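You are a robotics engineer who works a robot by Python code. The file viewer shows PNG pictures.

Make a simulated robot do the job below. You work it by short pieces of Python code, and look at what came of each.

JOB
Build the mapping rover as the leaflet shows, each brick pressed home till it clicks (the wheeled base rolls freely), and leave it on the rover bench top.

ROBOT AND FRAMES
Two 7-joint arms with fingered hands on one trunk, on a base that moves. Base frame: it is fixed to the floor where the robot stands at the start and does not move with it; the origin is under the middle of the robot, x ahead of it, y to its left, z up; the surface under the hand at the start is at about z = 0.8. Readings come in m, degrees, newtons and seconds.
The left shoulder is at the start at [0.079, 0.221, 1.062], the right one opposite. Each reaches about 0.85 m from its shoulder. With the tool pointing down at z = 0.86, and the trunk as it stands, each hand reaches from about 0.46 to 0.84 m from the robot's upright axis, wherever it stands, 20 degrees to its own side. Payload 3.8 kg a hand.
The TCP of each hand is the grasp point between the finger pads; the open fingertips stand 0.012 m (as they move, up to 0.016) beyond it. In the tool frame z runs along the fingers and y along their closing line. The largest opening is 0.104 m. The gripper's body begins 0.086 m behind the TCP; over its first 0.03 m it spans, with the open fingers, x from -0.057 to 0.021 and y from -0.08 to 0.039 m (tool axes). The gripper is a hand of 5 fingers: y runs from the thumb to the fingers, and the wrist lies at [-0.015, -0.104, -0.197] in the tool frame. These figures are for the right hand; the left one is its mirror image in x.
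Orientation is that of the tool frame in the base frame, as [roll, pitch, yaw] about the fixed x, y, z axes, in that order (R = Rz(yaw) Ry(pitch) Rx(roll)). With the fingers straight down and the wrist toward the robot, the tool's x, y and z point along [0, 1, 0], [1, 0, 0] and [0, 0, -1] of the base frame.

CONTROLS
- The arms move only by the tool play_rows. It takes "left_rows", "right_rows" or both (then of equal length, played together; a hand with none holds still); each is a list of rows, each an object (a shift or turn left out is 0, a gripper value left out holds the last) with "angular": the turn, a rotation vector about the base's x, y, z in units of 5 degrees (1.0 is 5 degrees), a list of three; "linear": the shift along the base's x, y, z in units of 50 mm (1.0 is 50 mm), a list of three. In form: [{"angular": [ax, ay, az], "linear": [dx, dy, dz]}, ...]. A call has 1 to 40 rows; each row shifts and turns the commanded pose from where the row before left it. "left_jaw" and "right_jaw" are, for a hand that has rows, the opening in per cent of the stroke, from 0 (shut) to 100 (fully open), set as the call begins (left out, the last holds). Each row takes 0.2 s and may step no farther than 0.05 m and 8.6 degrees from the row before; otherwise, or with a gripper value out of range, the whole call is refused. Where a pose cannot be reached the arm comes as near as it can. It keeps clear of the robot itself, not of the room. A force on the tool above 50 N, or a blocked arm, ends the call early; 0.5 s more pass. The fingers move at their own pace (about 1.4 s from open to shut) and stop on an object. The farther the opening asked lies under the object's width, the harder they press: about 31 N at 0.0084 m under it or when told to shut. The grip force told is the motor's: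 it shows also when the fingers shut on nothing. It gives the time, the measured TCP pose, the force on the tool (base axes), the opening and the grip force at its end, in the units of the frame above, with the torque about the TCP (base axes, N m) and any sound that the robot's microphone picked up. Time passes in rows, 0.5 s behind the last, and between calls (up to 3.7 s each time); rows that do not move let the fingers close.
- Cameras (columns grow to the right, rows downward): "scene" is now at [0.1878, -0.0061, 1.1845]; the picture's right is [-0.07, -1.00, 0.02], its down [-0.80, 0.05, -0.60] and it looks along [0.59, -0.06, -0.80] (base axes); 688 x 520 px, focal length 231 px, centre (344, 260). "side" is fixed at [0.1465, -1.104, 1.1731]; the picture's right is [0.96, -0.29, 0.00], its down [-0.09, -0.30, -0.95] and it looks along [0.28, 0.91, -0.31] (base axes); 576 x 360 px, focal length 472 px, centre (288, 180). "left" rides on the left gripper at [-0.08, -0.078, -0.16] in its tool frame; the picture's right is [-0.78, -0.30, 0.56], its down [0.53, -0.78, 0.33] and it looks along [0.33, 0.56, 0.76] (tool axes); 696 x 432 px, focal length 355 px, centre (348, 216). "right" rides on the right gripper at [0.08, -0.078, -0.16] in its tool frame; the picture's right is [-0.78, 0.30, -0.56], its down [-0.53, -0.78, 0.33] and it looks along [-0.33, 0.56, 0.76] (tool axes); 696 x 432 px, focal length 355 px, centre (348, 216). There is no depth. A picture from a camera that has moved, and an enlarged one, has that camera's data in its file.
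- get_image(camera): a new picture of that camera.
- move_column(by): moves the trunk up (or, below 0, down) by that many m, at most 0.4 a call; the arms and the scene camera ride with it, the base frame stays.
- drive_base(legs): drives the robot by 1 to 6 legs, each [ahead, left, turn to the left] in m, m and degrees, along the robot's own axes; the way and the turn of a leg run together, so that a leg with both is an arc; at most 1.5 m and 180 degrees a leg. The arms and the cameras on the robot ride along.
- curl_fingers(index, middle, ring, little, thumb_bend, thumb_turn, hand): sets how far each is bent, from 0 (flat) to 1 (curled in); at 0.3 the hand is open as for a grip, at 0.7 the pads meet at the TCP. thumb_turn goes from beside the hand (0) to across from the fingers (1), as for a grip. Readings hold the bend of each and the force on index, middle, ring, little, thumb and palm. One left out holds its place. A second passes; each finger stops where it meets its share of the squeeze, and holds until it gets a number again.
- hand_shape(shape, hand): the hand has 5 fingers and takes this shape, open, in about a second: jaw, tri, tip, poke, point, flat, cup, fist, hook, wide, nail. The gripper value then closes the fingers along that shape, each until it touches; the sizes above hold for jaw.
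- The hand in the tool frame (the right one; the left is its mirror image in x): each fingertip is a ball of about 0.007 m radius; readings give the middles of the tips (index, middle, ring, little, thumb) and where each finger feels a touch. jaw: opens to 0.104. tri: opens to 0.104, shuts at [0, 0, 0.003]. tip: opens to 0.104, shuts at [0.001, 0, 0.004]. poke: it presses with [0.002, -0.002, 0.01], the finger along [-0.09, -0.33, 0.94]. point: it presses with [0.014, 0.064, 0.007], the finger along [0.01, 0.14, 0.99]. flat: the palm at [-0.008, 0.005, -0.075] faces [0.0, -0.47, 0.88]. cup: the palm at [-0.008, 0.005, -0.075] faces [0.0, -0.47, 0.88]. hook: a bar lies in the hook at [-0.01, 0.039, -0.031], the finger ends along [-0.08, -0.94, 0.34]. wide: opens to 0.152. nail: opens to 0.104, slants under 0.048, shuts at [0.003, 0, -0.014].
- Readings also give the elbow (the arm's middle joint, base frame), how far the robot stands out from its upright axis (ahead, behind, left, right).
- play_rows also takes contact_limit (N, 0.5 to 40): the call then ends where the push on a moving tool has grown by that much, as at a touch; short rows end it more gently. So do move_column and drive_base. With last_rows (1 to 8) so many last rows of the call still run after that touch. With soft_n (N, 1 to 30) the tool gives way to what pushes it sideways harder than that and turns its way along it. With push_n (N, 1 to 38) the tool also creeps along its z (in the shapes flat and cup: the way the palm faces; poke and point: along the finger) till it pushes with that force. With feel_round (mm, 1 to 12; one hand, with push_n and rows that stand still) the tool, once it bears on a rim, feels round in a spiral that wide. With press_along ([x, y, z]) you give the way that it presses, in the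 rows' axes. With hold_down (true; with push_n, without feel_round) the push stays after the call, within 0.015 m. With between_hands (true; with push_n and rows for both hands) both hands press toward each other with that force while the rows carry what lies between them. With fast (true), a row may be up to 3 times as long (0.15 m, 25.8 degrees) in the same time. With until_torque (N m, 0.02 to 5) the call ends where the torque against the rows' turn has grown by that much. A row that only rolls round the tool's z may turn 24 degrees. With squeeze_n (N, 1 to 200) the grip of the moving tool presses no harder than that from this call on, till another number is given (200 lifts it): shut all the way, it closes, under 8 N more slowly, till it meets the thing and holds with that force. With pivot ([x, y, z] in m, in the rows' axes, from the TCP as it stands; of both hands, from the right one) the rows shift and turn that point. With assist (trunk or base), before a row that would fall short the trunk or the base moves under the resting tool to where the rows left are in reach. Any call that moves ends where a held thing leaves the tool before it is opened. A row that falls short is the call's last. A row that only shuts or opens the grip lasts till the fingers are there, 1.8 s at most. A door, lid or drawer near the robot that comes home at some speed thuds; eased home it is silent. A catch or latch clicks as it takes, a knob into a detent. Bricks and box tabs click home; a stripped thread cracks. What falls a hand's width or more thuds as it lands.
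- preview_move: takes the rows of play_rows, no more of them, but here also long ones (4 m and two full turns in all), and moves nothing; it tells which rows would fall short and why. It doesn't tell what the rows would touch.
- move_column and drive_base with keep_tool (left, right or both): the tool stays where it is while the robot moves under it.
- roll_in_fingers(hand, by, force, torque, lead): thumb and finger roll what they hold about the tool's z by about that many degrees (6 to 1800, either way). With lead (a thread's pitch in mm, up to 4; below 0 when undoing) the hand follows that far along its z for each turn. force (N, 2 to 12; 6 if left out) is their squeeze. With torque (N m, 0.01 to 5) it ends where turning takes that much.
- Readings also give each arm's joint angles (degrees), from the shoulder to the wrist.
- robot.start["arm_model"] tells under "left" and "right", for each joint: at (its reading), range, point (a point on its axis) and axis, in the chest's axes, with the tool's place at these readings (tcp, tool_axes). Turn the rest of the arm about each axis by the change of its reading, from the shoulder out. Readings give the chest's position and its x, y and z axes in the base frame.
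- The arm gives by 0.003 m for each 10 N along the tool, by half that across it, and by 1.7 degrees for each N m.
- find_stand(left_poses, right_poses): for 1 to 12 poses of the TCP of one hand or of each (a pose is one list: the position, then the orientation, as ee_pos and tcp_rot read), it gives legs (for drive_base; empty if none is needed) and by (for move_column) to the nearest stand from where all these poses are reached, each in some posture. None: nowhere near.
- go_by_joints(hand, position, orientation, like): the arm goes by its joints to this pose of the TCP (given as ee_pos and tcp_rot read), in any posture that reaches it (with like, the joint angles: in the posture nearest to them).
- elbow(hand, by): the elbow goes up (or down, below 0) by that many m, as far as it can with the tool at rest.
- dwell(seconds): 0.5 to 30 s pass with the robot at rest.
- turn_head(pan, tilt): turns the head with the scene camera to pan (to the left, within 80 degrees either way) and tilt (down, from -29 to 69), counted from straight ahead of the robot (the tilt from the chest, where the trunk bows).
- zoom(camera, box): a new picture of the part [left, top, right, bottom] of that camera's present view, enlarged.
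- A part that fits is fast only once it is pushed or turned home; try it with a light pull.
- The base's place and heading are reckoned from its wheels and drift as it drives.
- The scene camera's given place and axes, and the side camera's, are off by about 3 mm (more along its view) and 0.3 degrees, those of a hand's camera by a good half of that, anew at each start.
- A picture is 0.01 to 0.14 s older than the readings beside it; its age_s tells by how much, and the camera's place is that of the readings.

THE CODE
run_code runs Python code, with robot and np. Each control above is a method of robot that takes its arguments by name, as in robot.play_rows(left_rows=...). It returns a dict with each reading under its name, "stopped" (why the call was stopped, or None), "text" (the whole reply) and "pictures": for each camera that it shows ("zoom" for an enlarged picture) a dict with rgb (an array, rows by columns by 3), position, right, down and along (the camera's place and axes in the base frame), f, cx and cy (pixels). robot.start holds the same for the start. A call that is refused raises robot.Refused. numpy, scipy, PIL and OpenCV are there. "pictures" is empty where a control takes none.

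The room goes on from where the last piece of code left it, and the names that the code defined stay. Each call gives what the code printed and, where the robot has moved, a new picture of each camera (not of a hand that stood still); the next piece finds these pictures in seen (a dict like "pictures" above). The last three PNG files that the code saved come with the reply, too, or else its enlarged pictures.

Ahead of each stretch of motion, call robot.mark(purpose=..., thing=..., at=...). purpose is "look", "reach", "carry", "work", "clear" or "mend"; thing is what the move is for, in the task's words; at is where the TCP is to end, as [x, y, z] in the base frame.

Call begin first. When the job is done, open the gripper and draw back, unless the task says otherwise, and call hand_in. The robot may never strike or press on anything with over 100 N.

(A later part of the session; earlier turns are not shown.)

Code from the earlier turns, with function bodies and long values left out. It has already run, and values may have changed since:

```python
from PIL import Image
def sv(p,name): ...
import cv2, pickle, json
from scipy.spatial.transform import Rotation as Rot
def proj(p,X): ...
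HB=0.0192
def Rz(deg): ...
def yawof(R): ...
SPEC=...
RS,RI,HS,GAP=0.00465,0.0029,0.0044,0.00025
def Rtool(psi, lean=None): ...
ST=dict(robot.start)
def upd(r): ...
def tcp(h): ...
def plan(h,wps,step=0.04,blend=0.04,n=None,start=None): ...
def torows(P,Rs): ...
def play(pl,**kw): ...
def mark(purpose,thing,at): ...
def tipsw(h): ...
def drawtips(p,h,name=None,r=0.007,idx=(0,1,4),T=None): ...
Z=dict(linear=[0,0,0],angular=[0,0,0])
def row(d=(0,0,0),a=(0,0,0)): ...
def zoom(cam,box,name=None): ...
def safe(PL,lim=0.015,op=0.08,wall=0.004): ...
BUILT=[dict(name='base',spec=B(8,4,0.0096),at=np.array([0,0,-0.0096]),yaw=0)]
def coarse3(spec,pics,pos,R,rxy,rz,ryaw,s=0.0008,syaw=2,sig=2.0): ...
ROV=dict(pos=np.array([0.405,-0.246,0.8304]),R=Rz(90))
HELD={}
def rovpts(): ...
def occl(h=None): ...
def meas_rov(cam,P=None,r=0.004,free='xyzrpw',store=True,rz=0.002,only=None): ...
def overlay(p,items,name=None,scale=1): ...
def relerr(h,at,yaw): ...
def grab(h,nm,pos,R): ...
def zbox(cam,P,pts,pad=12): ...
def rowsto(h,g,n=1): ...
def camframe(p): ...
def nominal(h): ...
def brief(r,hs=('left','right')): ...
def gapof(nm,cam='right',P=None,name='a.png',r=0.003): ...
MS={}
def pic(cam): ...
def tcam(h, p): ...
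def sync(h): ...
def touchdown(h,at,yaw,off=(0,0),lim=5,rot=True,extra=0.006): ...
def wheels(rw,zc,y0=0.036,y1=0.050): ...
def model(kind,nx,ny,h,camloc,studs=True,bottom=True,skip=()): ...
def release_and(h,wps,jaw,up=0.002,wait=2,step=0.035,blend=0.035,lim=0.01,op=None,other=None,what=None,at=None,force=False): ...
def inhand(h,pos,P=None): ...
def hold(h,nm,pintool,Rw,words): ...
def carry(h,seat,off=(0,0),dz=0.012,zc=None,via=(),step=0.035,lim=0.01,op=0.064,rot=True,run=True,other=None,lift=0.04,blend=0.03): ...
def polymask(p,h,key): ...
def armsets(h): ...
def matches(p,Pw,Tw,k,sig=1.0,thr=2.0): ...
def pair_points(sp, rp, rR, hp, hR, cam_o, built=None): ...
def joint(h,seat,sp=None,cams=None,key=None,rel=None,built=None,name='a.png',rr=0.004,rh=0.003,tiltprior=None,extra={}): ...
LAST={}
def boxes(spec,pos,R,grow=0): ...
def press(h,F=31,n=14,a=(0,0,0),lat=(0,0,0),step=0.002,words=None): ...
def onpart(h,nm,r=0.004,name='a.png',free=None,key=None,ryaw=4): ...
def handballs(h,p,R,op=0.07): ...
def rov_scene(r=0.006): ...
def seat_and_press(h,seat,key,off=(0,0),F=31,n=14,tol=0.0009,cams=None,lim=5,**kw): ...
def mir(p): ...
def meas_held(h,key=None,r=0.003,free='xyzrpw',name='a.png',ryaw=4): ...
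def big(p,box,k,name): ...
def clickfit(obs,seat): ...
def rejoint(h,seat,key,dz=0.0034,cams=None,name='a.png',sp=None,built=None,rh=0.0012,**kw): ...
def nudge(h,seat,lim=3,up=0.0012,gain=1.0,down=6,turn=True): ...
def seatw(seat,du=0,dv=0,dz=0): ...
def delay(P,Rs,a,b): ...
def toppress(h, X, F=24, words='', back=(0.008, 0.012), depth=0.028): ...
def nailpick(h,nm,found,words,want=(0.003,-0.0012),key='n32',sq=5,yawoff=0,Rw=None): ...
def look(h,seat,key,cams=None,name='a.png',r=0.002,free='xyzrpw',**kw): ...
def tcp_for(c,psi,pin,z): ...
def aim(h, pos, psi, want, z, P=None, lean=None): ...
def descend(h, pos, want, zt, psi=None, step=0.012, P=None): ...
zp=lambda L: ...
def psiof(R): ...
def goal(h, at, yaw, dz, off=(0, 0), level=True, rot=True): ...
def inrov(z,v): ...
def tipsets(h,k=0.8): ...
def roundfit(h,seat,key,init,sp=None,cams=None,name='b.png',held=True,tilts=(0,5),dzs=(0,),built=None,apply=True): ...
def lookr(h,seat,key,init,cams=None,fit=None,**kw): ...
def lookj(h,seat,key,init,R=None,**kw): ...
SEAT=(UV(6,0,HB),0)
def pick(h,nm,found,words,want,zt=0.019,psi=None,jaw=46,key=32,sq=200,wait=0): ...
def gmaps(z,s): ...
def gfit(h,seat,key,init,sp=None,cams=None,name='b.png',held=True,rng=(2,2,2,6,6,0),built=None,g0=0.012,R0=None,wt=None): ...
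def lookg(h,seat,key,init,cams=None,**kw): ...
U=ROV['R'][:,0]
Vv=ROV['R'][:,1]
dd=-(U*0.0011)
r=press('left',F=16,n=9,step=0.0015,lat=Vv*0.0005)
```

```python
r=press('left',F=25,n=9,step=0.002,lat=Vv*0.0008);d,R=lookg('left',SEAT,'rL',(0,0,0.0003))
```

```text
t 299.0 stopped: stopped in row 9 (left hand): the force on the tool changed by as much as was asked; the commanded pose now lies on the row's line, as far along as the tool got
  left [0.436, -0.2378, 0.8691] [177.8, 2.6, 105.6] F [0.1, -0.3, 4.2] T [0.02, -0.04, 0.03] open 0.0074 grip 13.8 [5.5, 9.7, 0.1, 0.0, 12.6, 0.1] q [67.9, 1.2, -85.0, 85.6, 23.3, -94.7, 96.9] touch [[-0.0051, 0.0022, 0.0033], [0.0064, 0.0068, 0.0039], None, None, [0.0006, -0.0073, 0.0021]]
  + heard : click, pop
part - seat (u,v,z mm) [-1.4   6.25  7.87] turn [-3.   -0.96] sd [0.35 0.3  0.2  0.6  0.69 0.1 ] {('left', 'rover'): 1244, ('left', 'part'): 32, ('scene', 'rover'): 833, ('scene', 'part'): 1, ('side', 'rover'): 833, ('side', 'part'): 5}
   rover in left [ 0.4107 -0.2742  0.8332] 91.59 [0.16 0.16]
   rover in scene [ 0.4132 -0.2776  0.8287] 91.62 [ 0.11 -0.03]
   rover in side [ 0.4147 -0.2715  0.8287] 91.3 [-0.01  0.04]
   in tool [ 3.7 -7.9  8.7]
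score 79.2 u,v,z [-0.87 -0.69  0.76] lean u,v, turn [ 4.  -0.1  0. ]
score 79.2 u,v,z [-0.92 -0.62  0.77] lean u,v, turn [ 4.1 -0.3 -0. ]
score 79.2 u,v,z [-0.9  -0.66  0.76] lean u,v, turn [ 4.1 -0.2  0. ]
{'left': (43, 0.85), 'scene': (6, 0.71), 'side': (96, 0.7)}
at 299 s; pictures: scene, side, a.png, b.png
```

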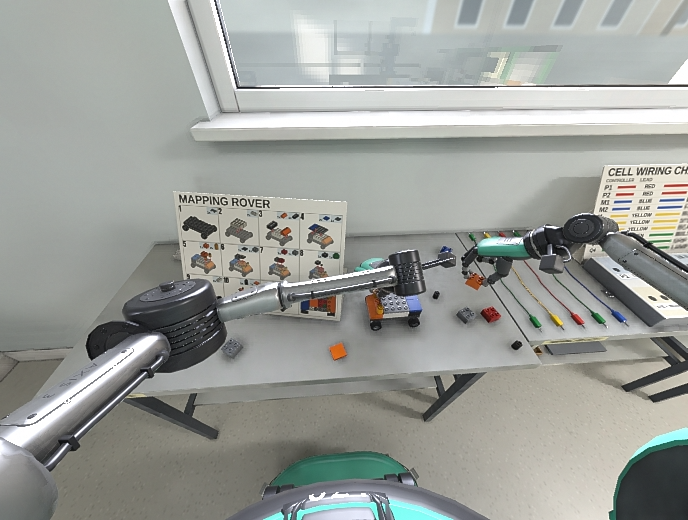

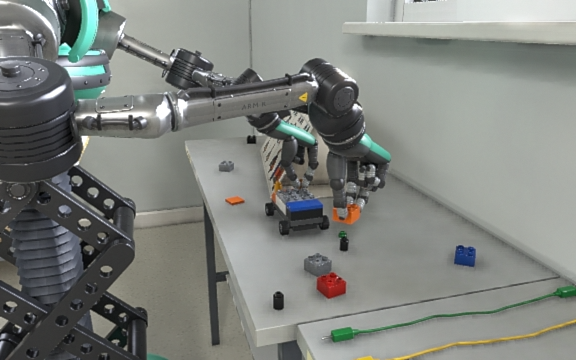

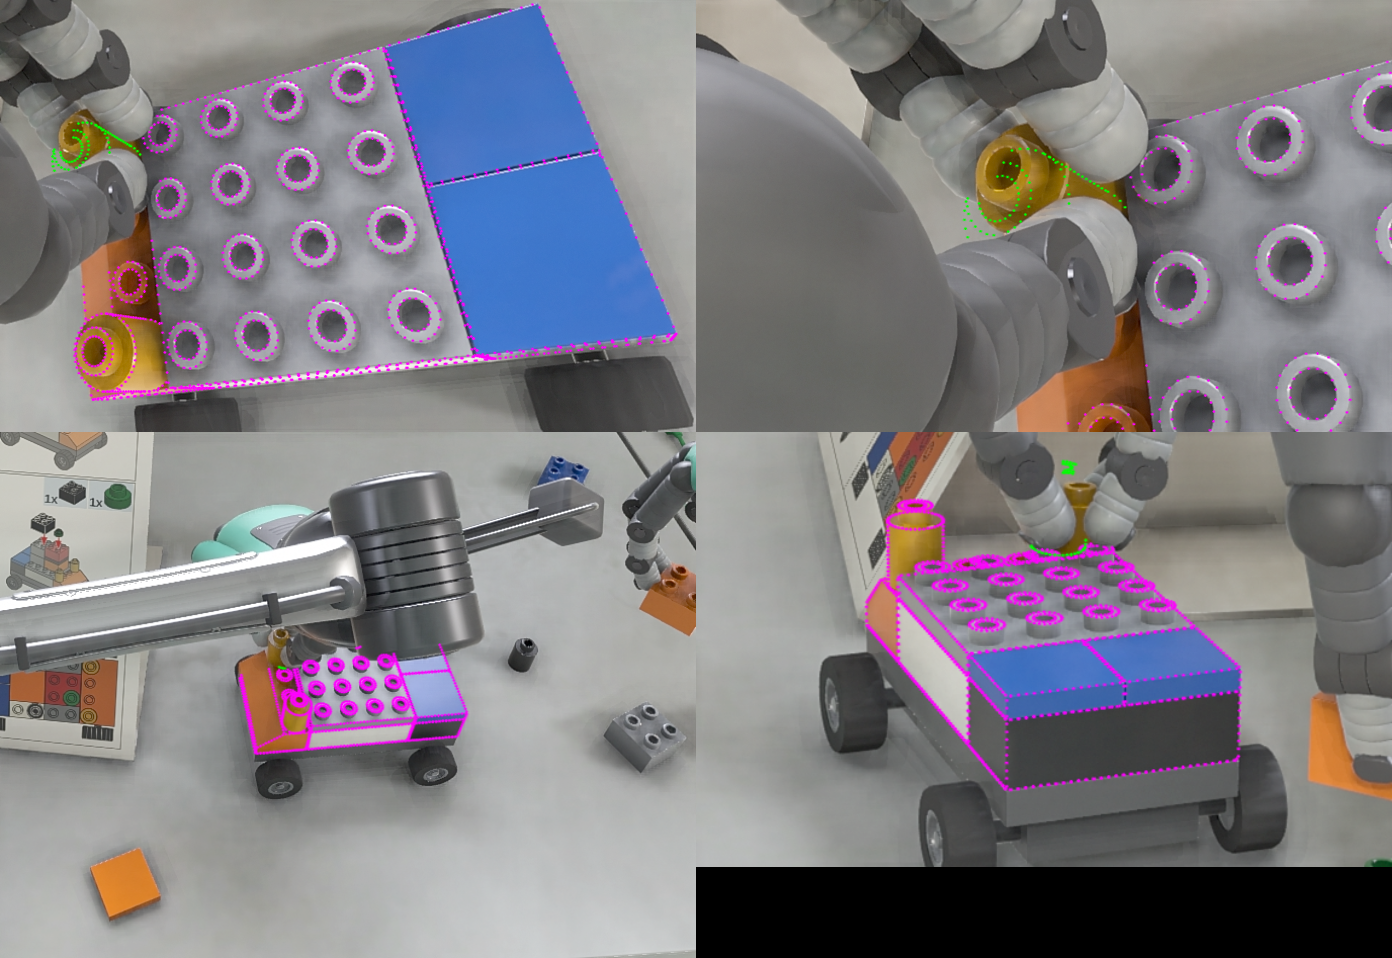

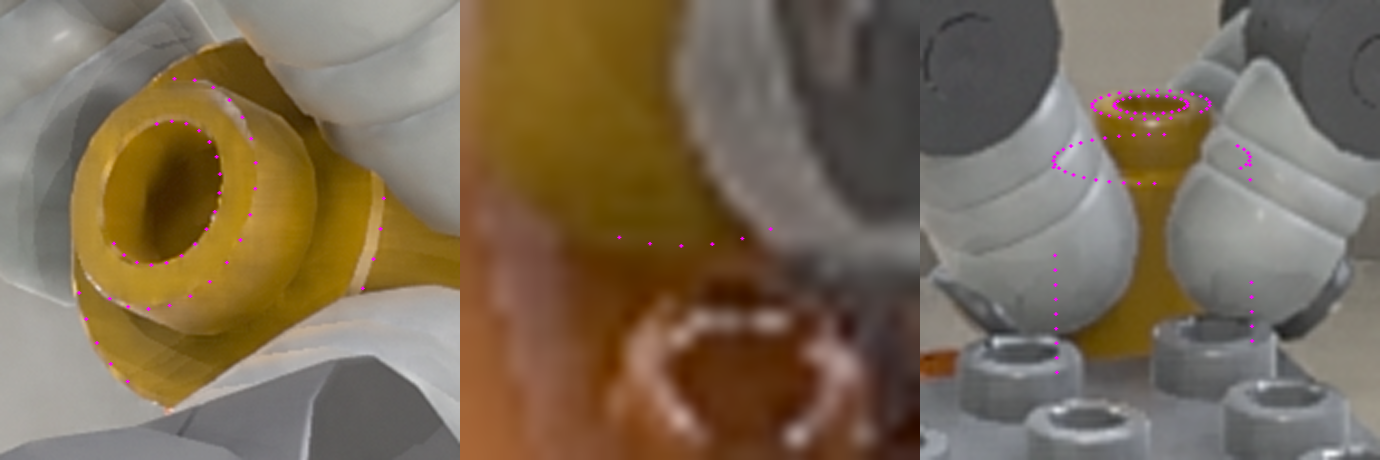

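```python
ROV['R']=Rz(yawof(ROV['R']));t,Rt=tcp('left');XT=seatw(SEAT,0,0,0.0007+HB+HS+0.009);print(XT)
mark('mend','amber round brick',XT);HELD.pop('left',None)
P_,R_=plan('left',[(t+[0,0,0.018],None),(XT+[0,0,0.011]-Rtool(10)@[0.002,-0.001,0],Rtool(10))],0.008,0.005)
r=upd(robot.play_rows(left_rows=[row([0,0,0.0008]),Z]+torows(P_,R_),left_jaw=18));brief(r,['left'])
d,R=lookg('left',SEAT,None,(0,0,0.0006),sp=SPEC['r1'])
```

```text
[ 0.4336 -0.2336  0.8835]
t 303.3 stopped: None
  left [0.4346, -0.2333, 0.8928] [-179.8, -0.1, 100.1] F [0.6, -0.4, -0.6] T [-0.02, -0.03, 0.0] open 0.0196 grip 0.1 [0.1, 0.1, 0.0, 0.1, 0.0, 0.0] q [70.1, 2.3, -82.4, 87.5, 27.7, -95.4, 89.1] touch None
part - seat (u,v,z mm) [-0.54  0.16  0.58] turn [ 3.45 -2.36] sd [0.08 0.07 0.07 0.18 0.22 0.1 ] {('left', 'rover'): 1398, ('left', 'part'): 165, ('scene', 'rover'): 1046, ('scene', 'part'): 40, ('side', 'rover'): 896, ('side', 'part'): 40}
   rover in left [ 0.4097 -0.2771  0.8332] 91.49 [0.21 0.14]
   rover in scene [ 0.413  -0.2797  0.8291] 91.56 [ 0.07 -0.01]
   rover in side [ 0.4147 -0.2736  0.8288] 91.27 [-0.07 -0.  ]
score 182.2 u,v,z [-0.1  -0.11  0.41] lean u,v, turn [ 2.6 -2.   0. ]
score 182.2 u,v,z [-0.1  -0.12  0.41] lean u,v, turn [ 2.6 -1.9  0. ]
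score 182.2 u,v,z [-0.09 -0.13  0.39] lean u,v, turn [ 2.6 -1.9  0. ]
{'left': (119, 0.86), 'scene': (50, 0.83), 'side': (120, 0.77)}
at 303 s; pictures: scene, left, side, a.png, b.png
```

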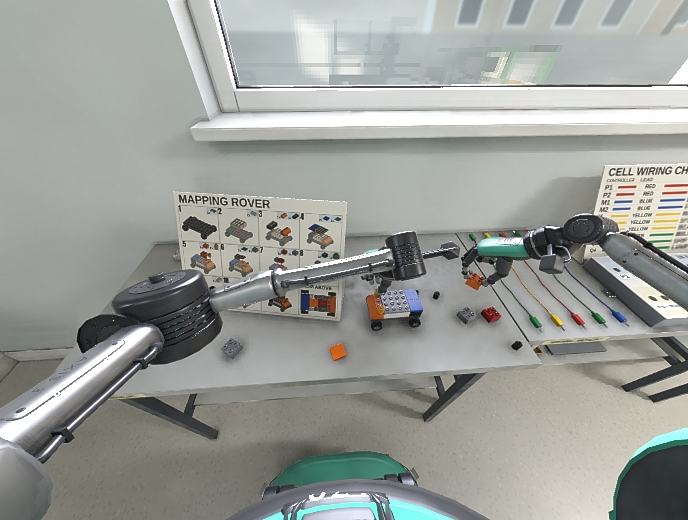

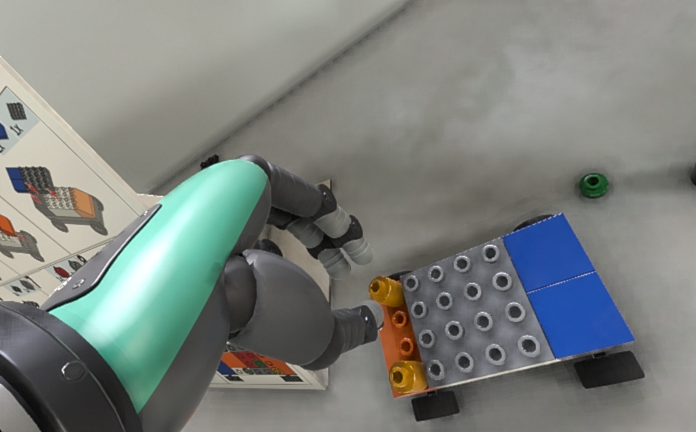

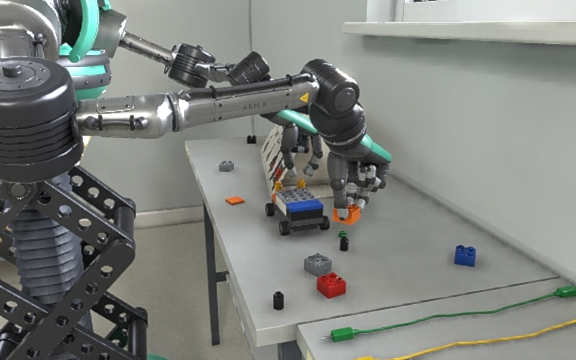

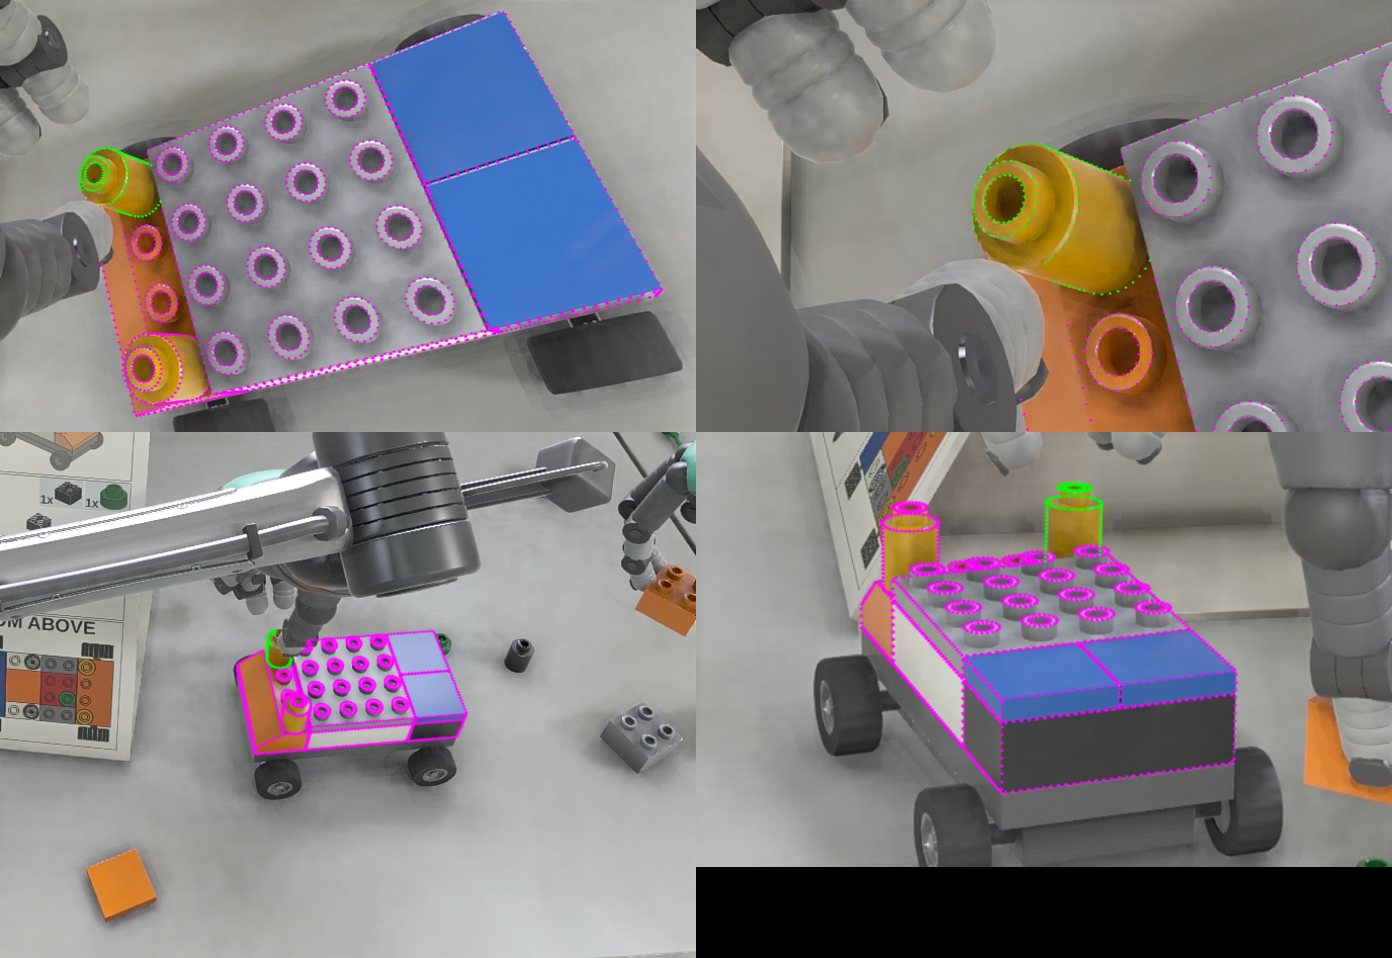

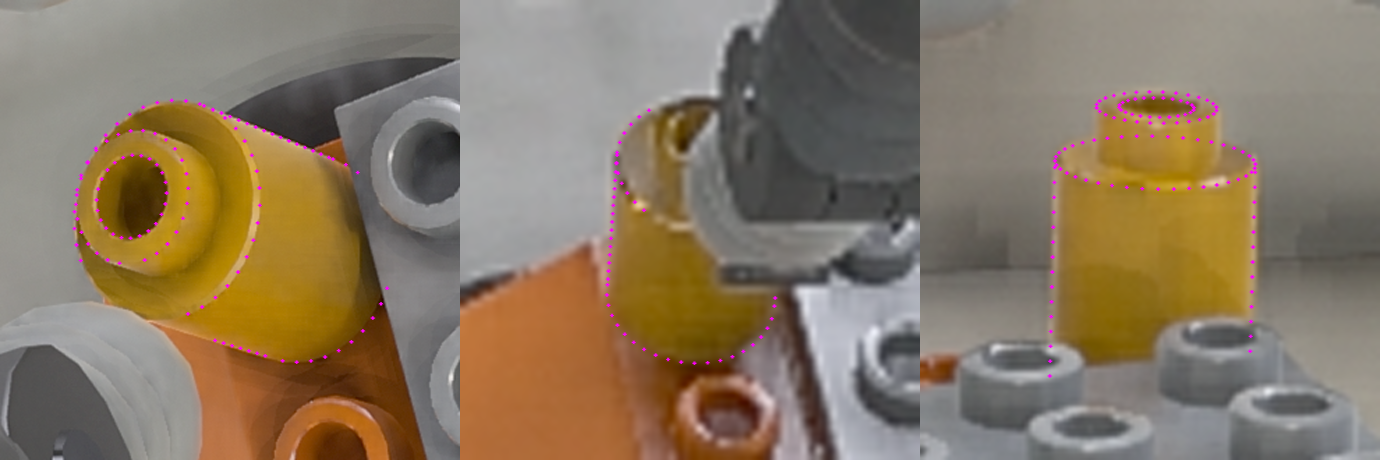

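```python
def topround(h,seat,hgt,want,F=11,words='',close=True,step=0.001,n=16):
    v=[v for v in LAST['V'] if v['cam']==h][0];X=v['rp']+v['rR']@(LAST['hp']+LAST['hR']@[0,0,hgt]);e=inhand(h,X,v['P']);t,Rt=tcp(h);print('stud top in tool',e*1000)
    d=Rt@np.array([e[0]-want[0],e[1]-want[1],e[2]-0.0125]);mark('work',words,t+d-[0,0,0.003])
    r=upd(robot.play_rows(**{h+'_rows':[row([d[0],d[1],d[2]*0.2]),row([0,0,d[2]*0.4]),row([0,0,d[2]*0.4])],h+'_jaw':0},squeeze_n=200));print(r[h+'_fingertips'])
    r=upd(robot.play_rows(**{h+'_rows':[row([0,0,-step])]*n+[row([0,0,0.005]),row([0,0,0.008])]},contact_limit=F,last_rows=2));brief(r,[h]);print(r[h+'_fingertips']);return r
r=topround('left',SEAT,HB+HS,(0.0022,-0.0006),F=11,words='amber round brick')
d,R=lookg('left',SEAT,None,(0,0,0.0002),sp=SPEC['r1'])
```

```text
stud top in tool [-1.4752 -0.4268 17.4357]
[[-0.0093, 0.005, 0.0036], [0.0085, 0.0038, 0.0039], [0.0248, -0.007, -0.0552], [0.0367, -0.008, -0.0614], [0.0003, -0.0056, 0.0042]]
t 309.0 stopped: None
  left [0.4362, -0.2358, 0.8928] [-179.6, -0.3, 100.1] F [0.8, -0.1, 0.0] T [0.02, -0.02, -0.01] open 0.0 grip 30.9 [0.1, 0.1, 0.0, 0.0, 0.0, 0.0] q [69.7, 1.3, -81.9, 86.4, 27.2, -95.7, 88.4] touch None
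  + a touch in row 16; it went on from row 17 : 
  > a touch in row 16; it went on from row 17
[[-0.008, 0.0022, 0.0017], [0.01, -0.0072, -0.003], [0.0258, -0.006, -0.066], [0.0365, -0.0045, -0.07], [0.0002, 0.0079, -0.002]]
part - seat (u,v,z mm) [-3.41  0.75  1.11] turn [ 1.39 -0.29] sd [0.16 0.11 0.08 0.32 0.41 0.1 ] {('left', 'rover'): 1324, ('left', 'part'): 54, ('scene', 'rover'): 1045, ('scene', 'part'): 16, ('side', 'rover'): 858, ('side', 'part'): 49}
   rover in left [ 0.4094 -0.2742  0.8326] 91.69 [0.19 0.16]
   rover in scene [ 0.413  -0.2771  0.829 ] 91.56 [ 0.11 -0.04]
   rover in side [ 0.4147 -0.271   0.8288] 91.26 [-0.09 -0.01]
score 216.4 u,v,z [-0.17  0.09  0.63] lean u,v, turn [-1.4 -0.4 -0. ]
score 216.4 u,v,z [-0.21  0.11  0.64] lean u,v, turn [-1.3 -0.5  0. ]
score 216.4 u,v,z [-0.17  0.09  0.63] lean u,v, turn [-1.4 -0.4 -0. ]
{'left': (132, 0.77), 'scene': (123, 0.79), 'side': (120, 0.78)}
at 309 s; pictures: scene, left, side, a.png, b.png
```

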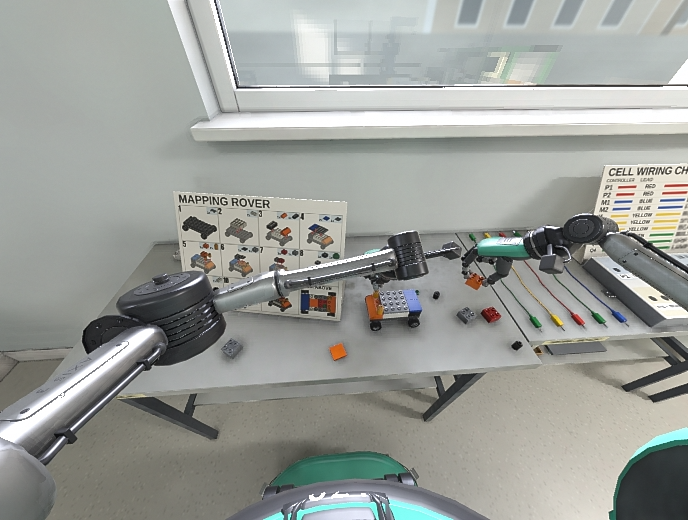

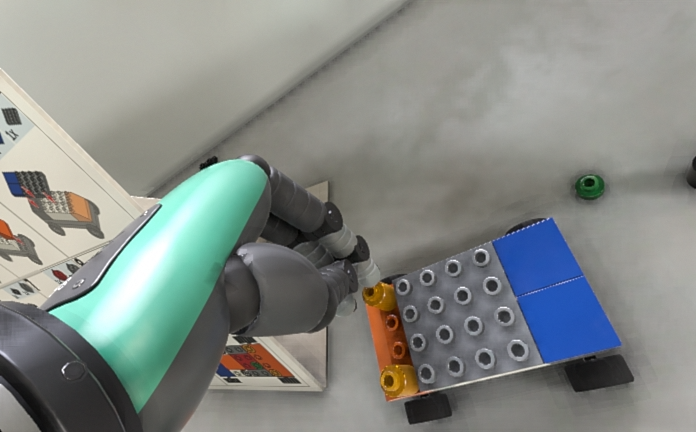

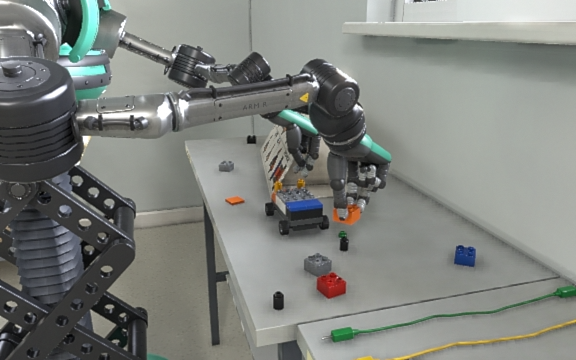

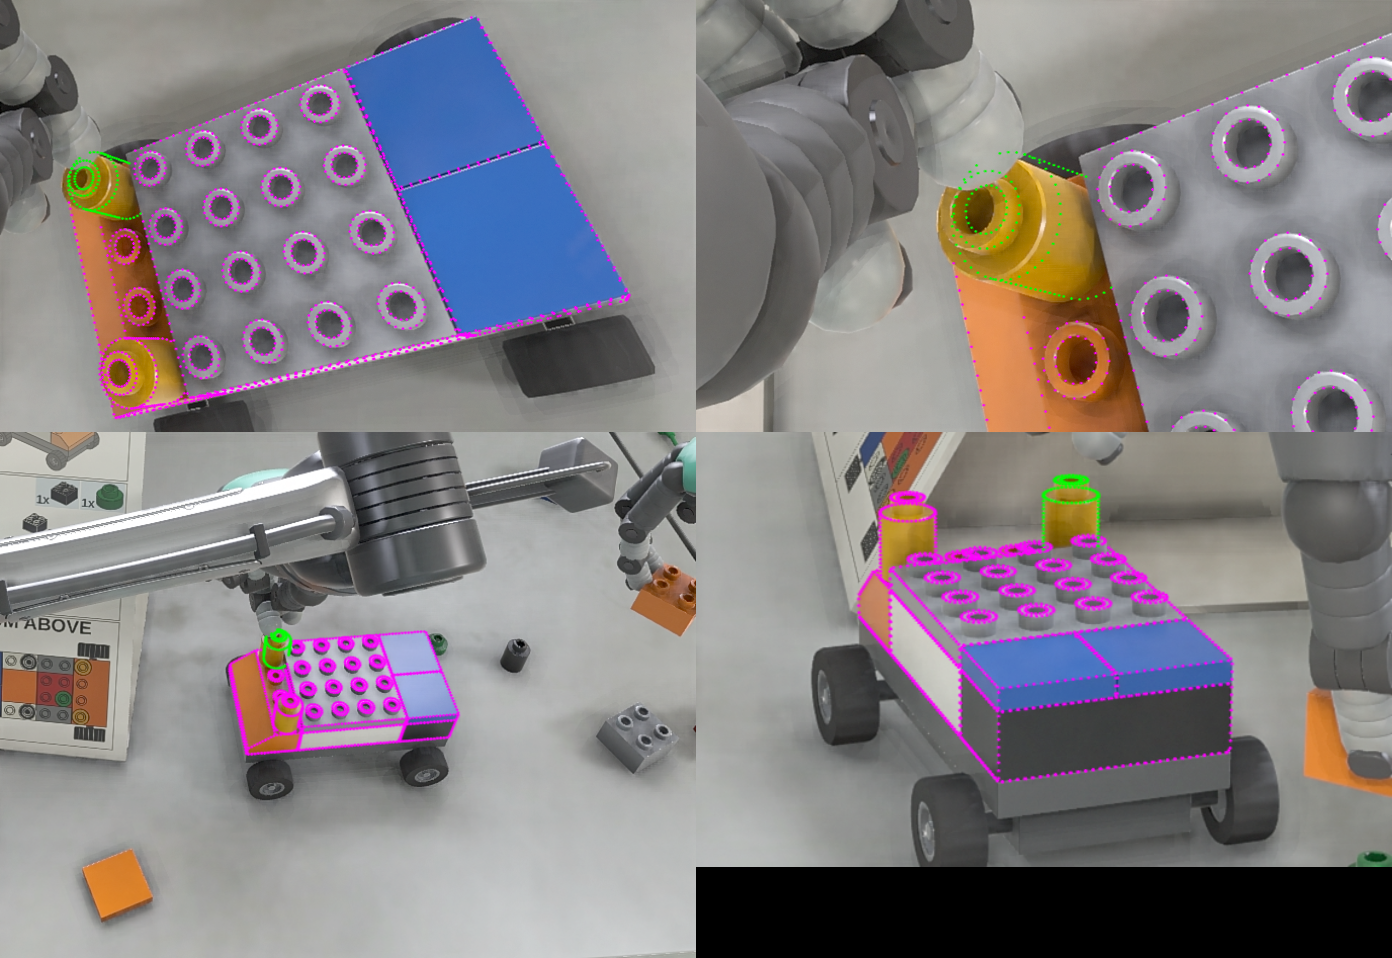

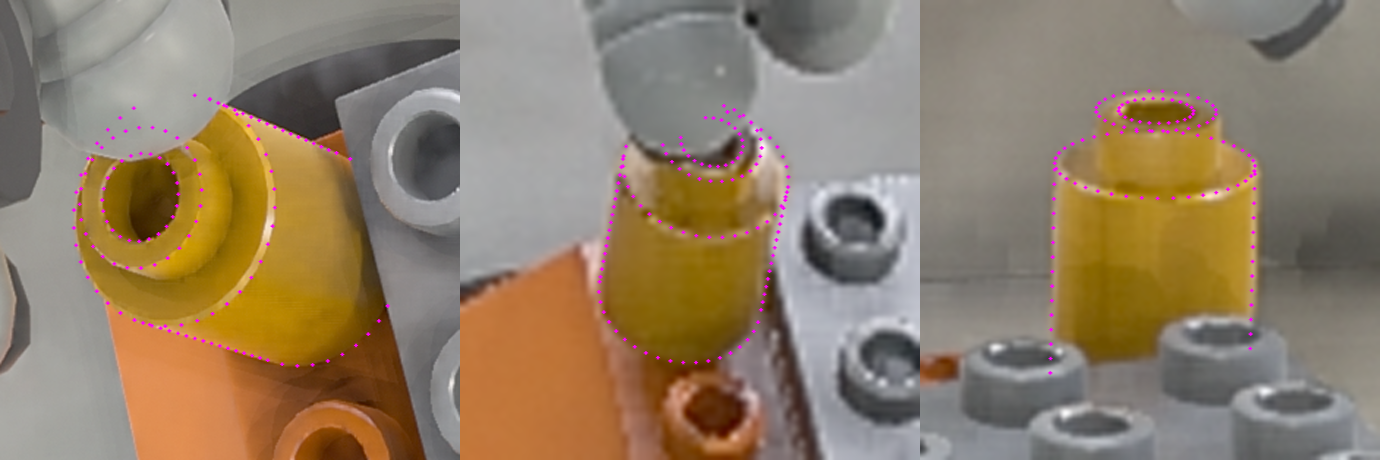

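```python
ROV['R']=Rz(yawof(ROV['R']));XS=seatw(SEAT,-0.0003,0,0.0006+HB+HS)
mark('mend','amber round brick',XS+[0,0,0.01])
r=upd(robot.hand_shape(shape='poke',hand='left'));brief(r,['left']);print(r['left_fingertips'],r['left_bend'])
MS[('left','poke')]=MS[('left','tri')]
def poke_pose(h,X,psi,frac=0.8,gap=0.006):
    s=1 if h=='right' else -1;f=Rtool(psi)@np.array([-0.09*s,-0.33,0.94]);f/=np.linalg.norm(f);ax=np.cross(f,[0,0,-1.])
    R=Rot.from_rotvec(ax/np.linalg.norm(ax)*np.arcsin(np.linalg.norm(ax))*frac).as_matrix()@Rtool(psi)
    return X+[0,0,0.0062+gap]-R@np.array(ST[h+'_fingertips'][0]),R
G=poke_pose('left',XS,5);print(G[0]);PL=dict(left=plan('left',[G],0.01,n=5));safe(PL,op=0.0)
sv(pic('left'),'a.png');big(zoom('side',[250,130,346,190]),[100,0,476,360],2,'b.png')
```

```text
t 310.6 stopped: None
  left [0.4361, -0.2359, 0.8929] [-179.6, -0.3, 100.1] F [0.2, 1.1, 0.3] T [0.0, 0.01, 0.02] open 0.0 grip 0.1 [0.0, 0.0, 0.0, 0.1, 0.0, 0.1] q [69.7, 1.3, -81.9, 86.4, 27.2, -95.7, 88.5] touch None
[[-0.0013, 0.0073, 0.0049], [0.009, -0.0031, -0.0445], [0.0246, -0.0072, -0.0488], [0.0382, -0.0086, -0.0576], [-0.0104, 0.0003, -0.0384]] [0.66, 0.92, 0.91, 0.94, 1.0, 0.95]
[ 0.4237 -0.2329  0.8893]
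left rows 5 leaf (0.032, 7, 0) wall (0.268, 5) sill 0.266 ikerr 0.0 q [ 69.   7. -91.  99.  11. -93.  98.]
hand gap 0.098
['every row is in reach']
SAFE
at 311 s; pictures: scene, side, a.png, b.png
```

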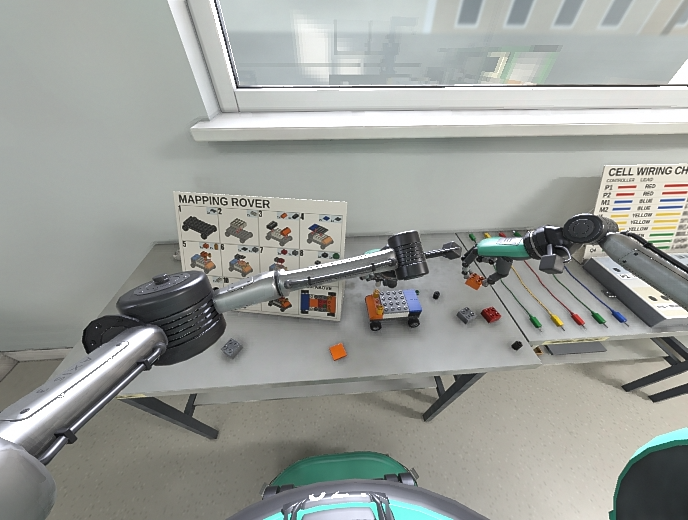

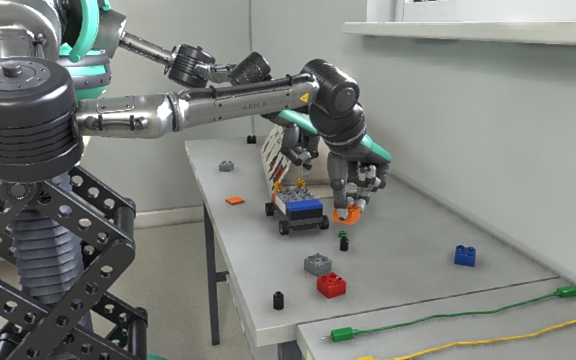

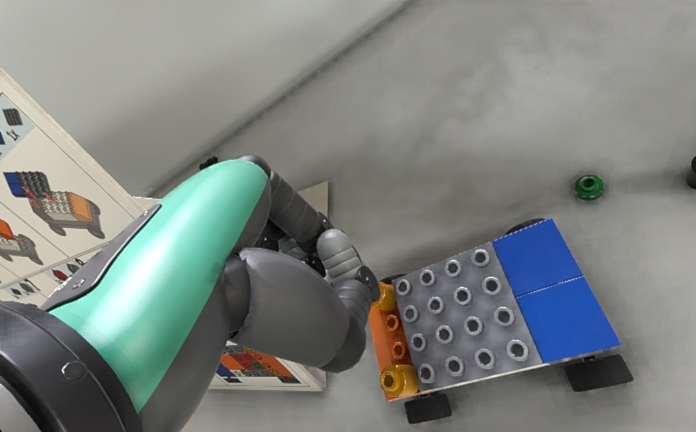

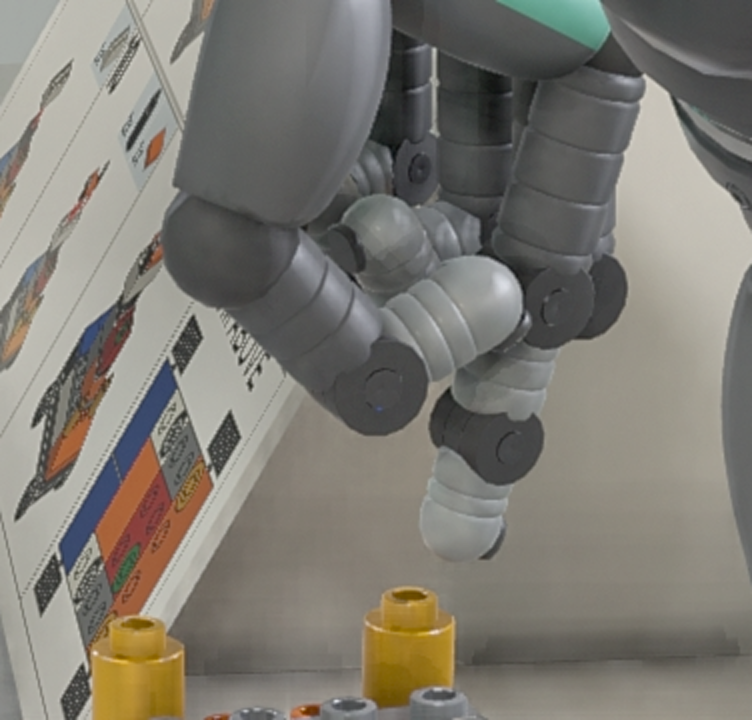

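```python
mark('mend','amber round brick',G[0]);r=play(PL);brief(r,['left']);print(r['left_fingertips'][0])
d,R=lookg('left',SEAT,None,(0,0,0.0006),sp=SPEC['r1'],cams=('side','scene'))
def showtip(h,seat,hgt,name='c.png',i=0,cams=('side','scene')):
    ims=[]
    for v in LAST['V']:
        if v['cam'] not in cams: continue
        X=v['rp']+v['rR']@(LAST['hp']+LAST['hR']@[0,0,hgt]);z=zbox(v['cam'],v['P'],[X,X+[0,0,0.02]],5)
        T=tipsw(h)[i];Tr=ROV['R'].T@(T-ROV['pos']);zz=Tr[2]-LAST['hp'][2]-hgt;C=X+[0,0,zz]
        im=drawtips(z,h,T=[C],idx=(0,));c=proj(z,X+[0,0,0.007]).astype(int);w=70 if v['cam']=='side' else 100
        ims.append(cv2.resize(np.pad(im,((w,w),(w,w),(0,0)))[c[1]:c[1]+2*w,c[0]:c[0]+2*w],(560,560),interpolation=cv2.INTER_CUBIC));print(v['cam'],'px/mm',z['f']/((C-z['position'])@np.array(z['along']))/1000*280/w)
    print('tip by readings - stud top',((Tr-LAST['hp']-[0,0,hgt])*1000).round(1));Image.fromarray(np.hstack(ims)).save(name)
showtip('left',SEAT,HB+HS)
```

```text
t 312.2 stopped: None
  left [0.4232, -0.2337, 0.8886] [164.5, 4.3, 94.3] F [0.3, -0.1, 0.2] T [0.0, -0.03, -0.01] open 0.0 grip 0.1 [0.0, 0.0, 0.0, 0.1, 0.0, 0.0] q [68.0, 7.5, -90.8, 99.4, 10.0, -92.5, 97.1] touch None
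[-0.0028, 0.0008, 0.0024]
part - seat (u,v,z mm) [19.08 -7.43 -6.7 ] turn [ 1.07 -0.66] sd [7.33 2.61 2.52 0.55 0.82 0.1 ] {('side', 'rover'): 870, ('side', 'part'): 60, ('scene', 'rover'): 17, ('scene', 'part'): 0}
   rover in side [ 0.4146 -0.2711  0.8289] 91.25 [-0.09 -0.  ]
   rover in scene [ 0.4128 -0.2768  0.8302] 91.25 [0. 0.]
score 58.4 u,v,z [ 2.   -1.07  0.31] lean u,v, turn [-6.   0.6  0. ]
score 58.4 u,v,z [ 2.   -1.06  0.32] lean u,v, turn [-6.   0.6  0. ]
score 58.3 u,v,z [ 1.94 -1.04  0.34] lean u,v, turn [-6.   0.6  0. ]
{'side': (120, 0.81)}
side px/mm 11.757247979905843
scene px/mm 4.515893497021434
tip by readings - stud top [-6.7 11.  14.7]
at 312 s; pictures: scene, left, side, a.png, b.png, c.png
```

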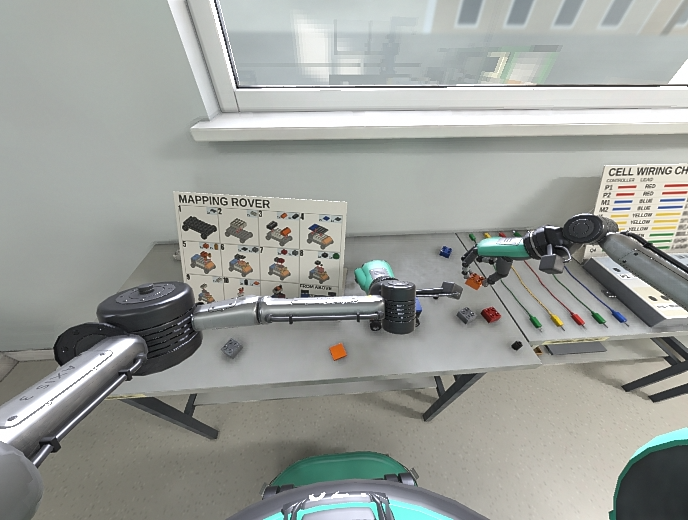

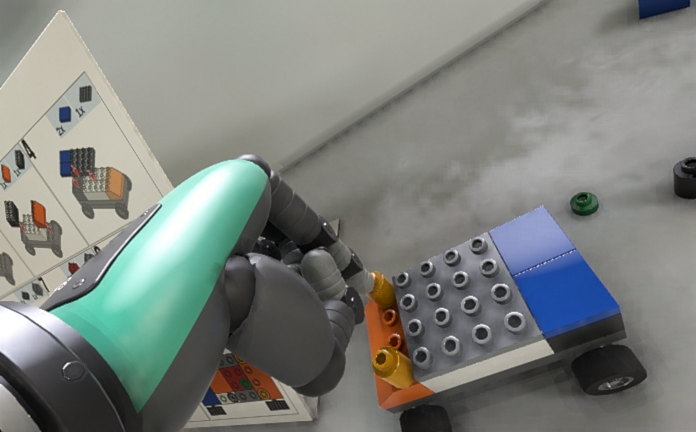

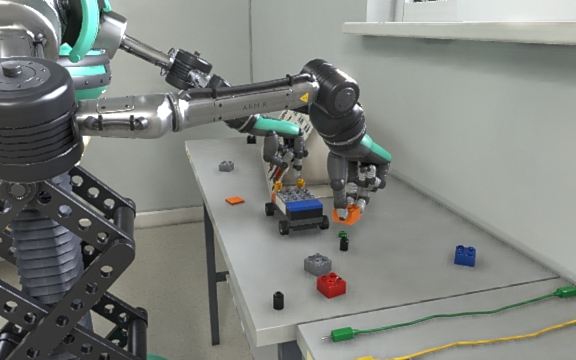

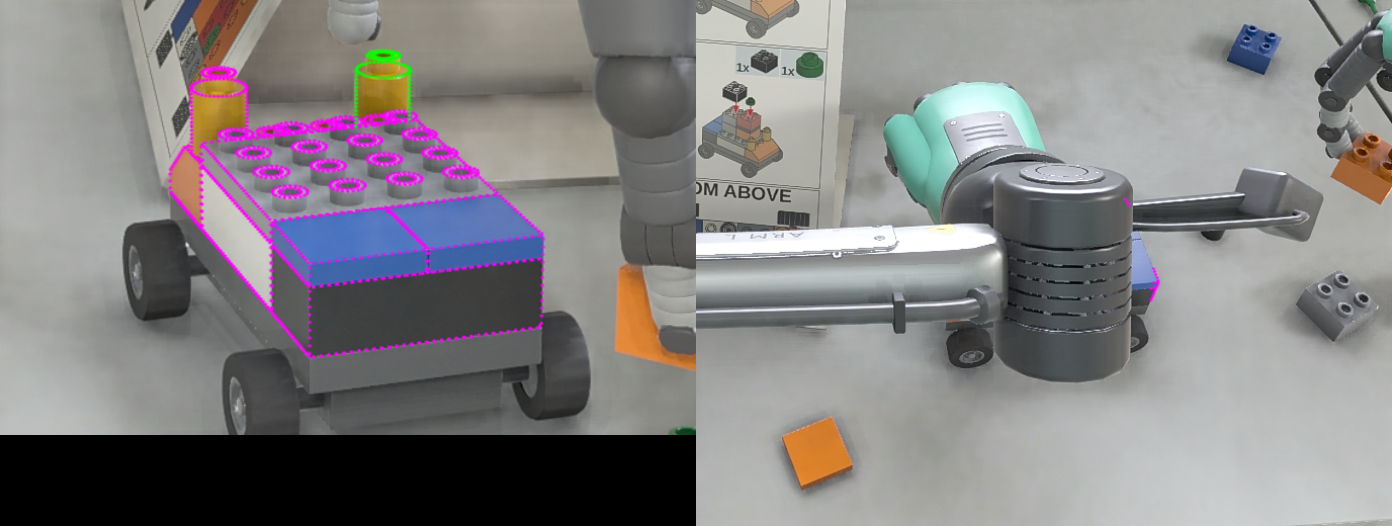

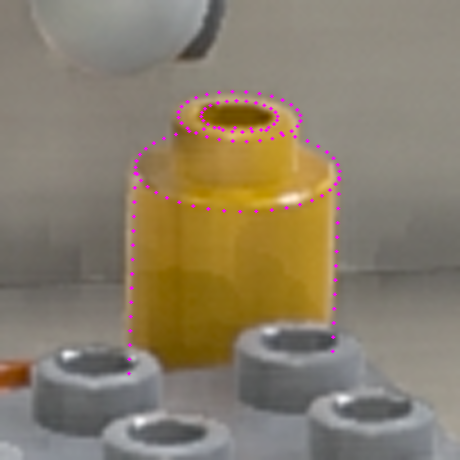

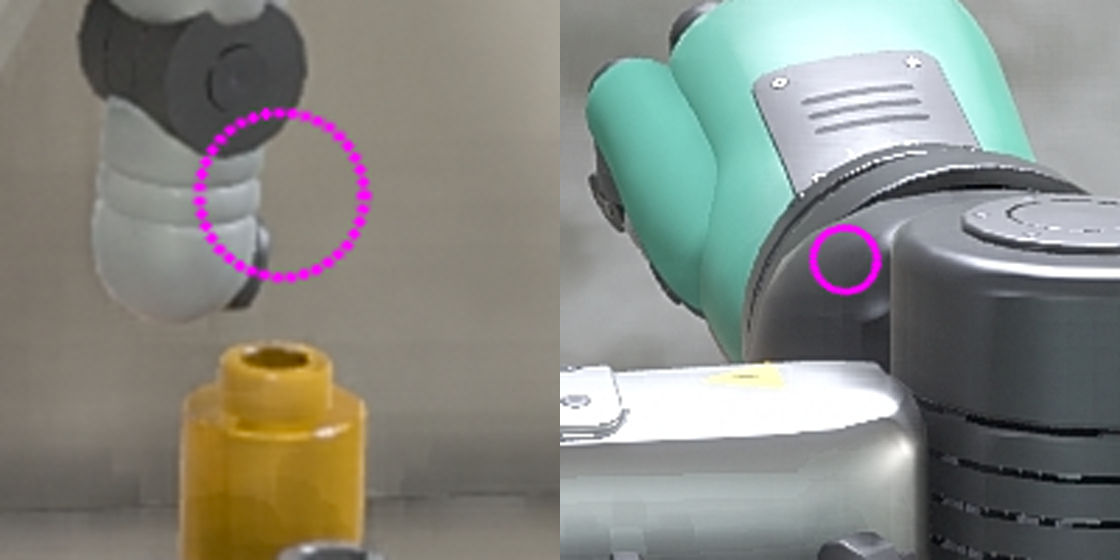

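```python
ROV['pos']=np.array([0.4098,-0.2742,0.8325]);ROV['R']=Rz(91.6)
def rovonly(h,cams=None,key=None,name='a.png'):
    b=BUILT[-1];return joint(h,(b['at'],b['yaw']),sp=b['spec'],cams=cams,key=key,rel=(b['at'].copy(),Rz(b['yaw'])),built=BUILT[:-1],rh=0,name=name)
rovonly('left',cams=('left','side'))
ZT=[]
for v in LAST['V']:
    X=v['rp']+v['rR']@(SEAT[0]+[0,0,HB+HS]);z=zbox(v['cam'],v['P'],[X,X+[0,0,0.02]],5);ZT.append(inrov(z,v));sv(z,'b.png' if v['cam']=='left' else 'c.png')
```

```text
part - seat (u,v,z mm) [-0.05 -0.61  0.04] turn [2.3  5.29] sd [0.15 0.11 0.09 0.3  0.39 0.1 ] {('left', 'rover'): 1452, ('left', 'part'): 82, ('side', 'rover'): 847, ('side', 'part'): 35}
   rover in left [ 0.4114 -0.2749  0.8316] 91.58 [-0.02  0.12]
   rover in side [ 0.4148 -0.2705  0.8286] 91.33 [-0.05 -0.02]
at 312 s; pictures: a.png, b.png, c.png
```

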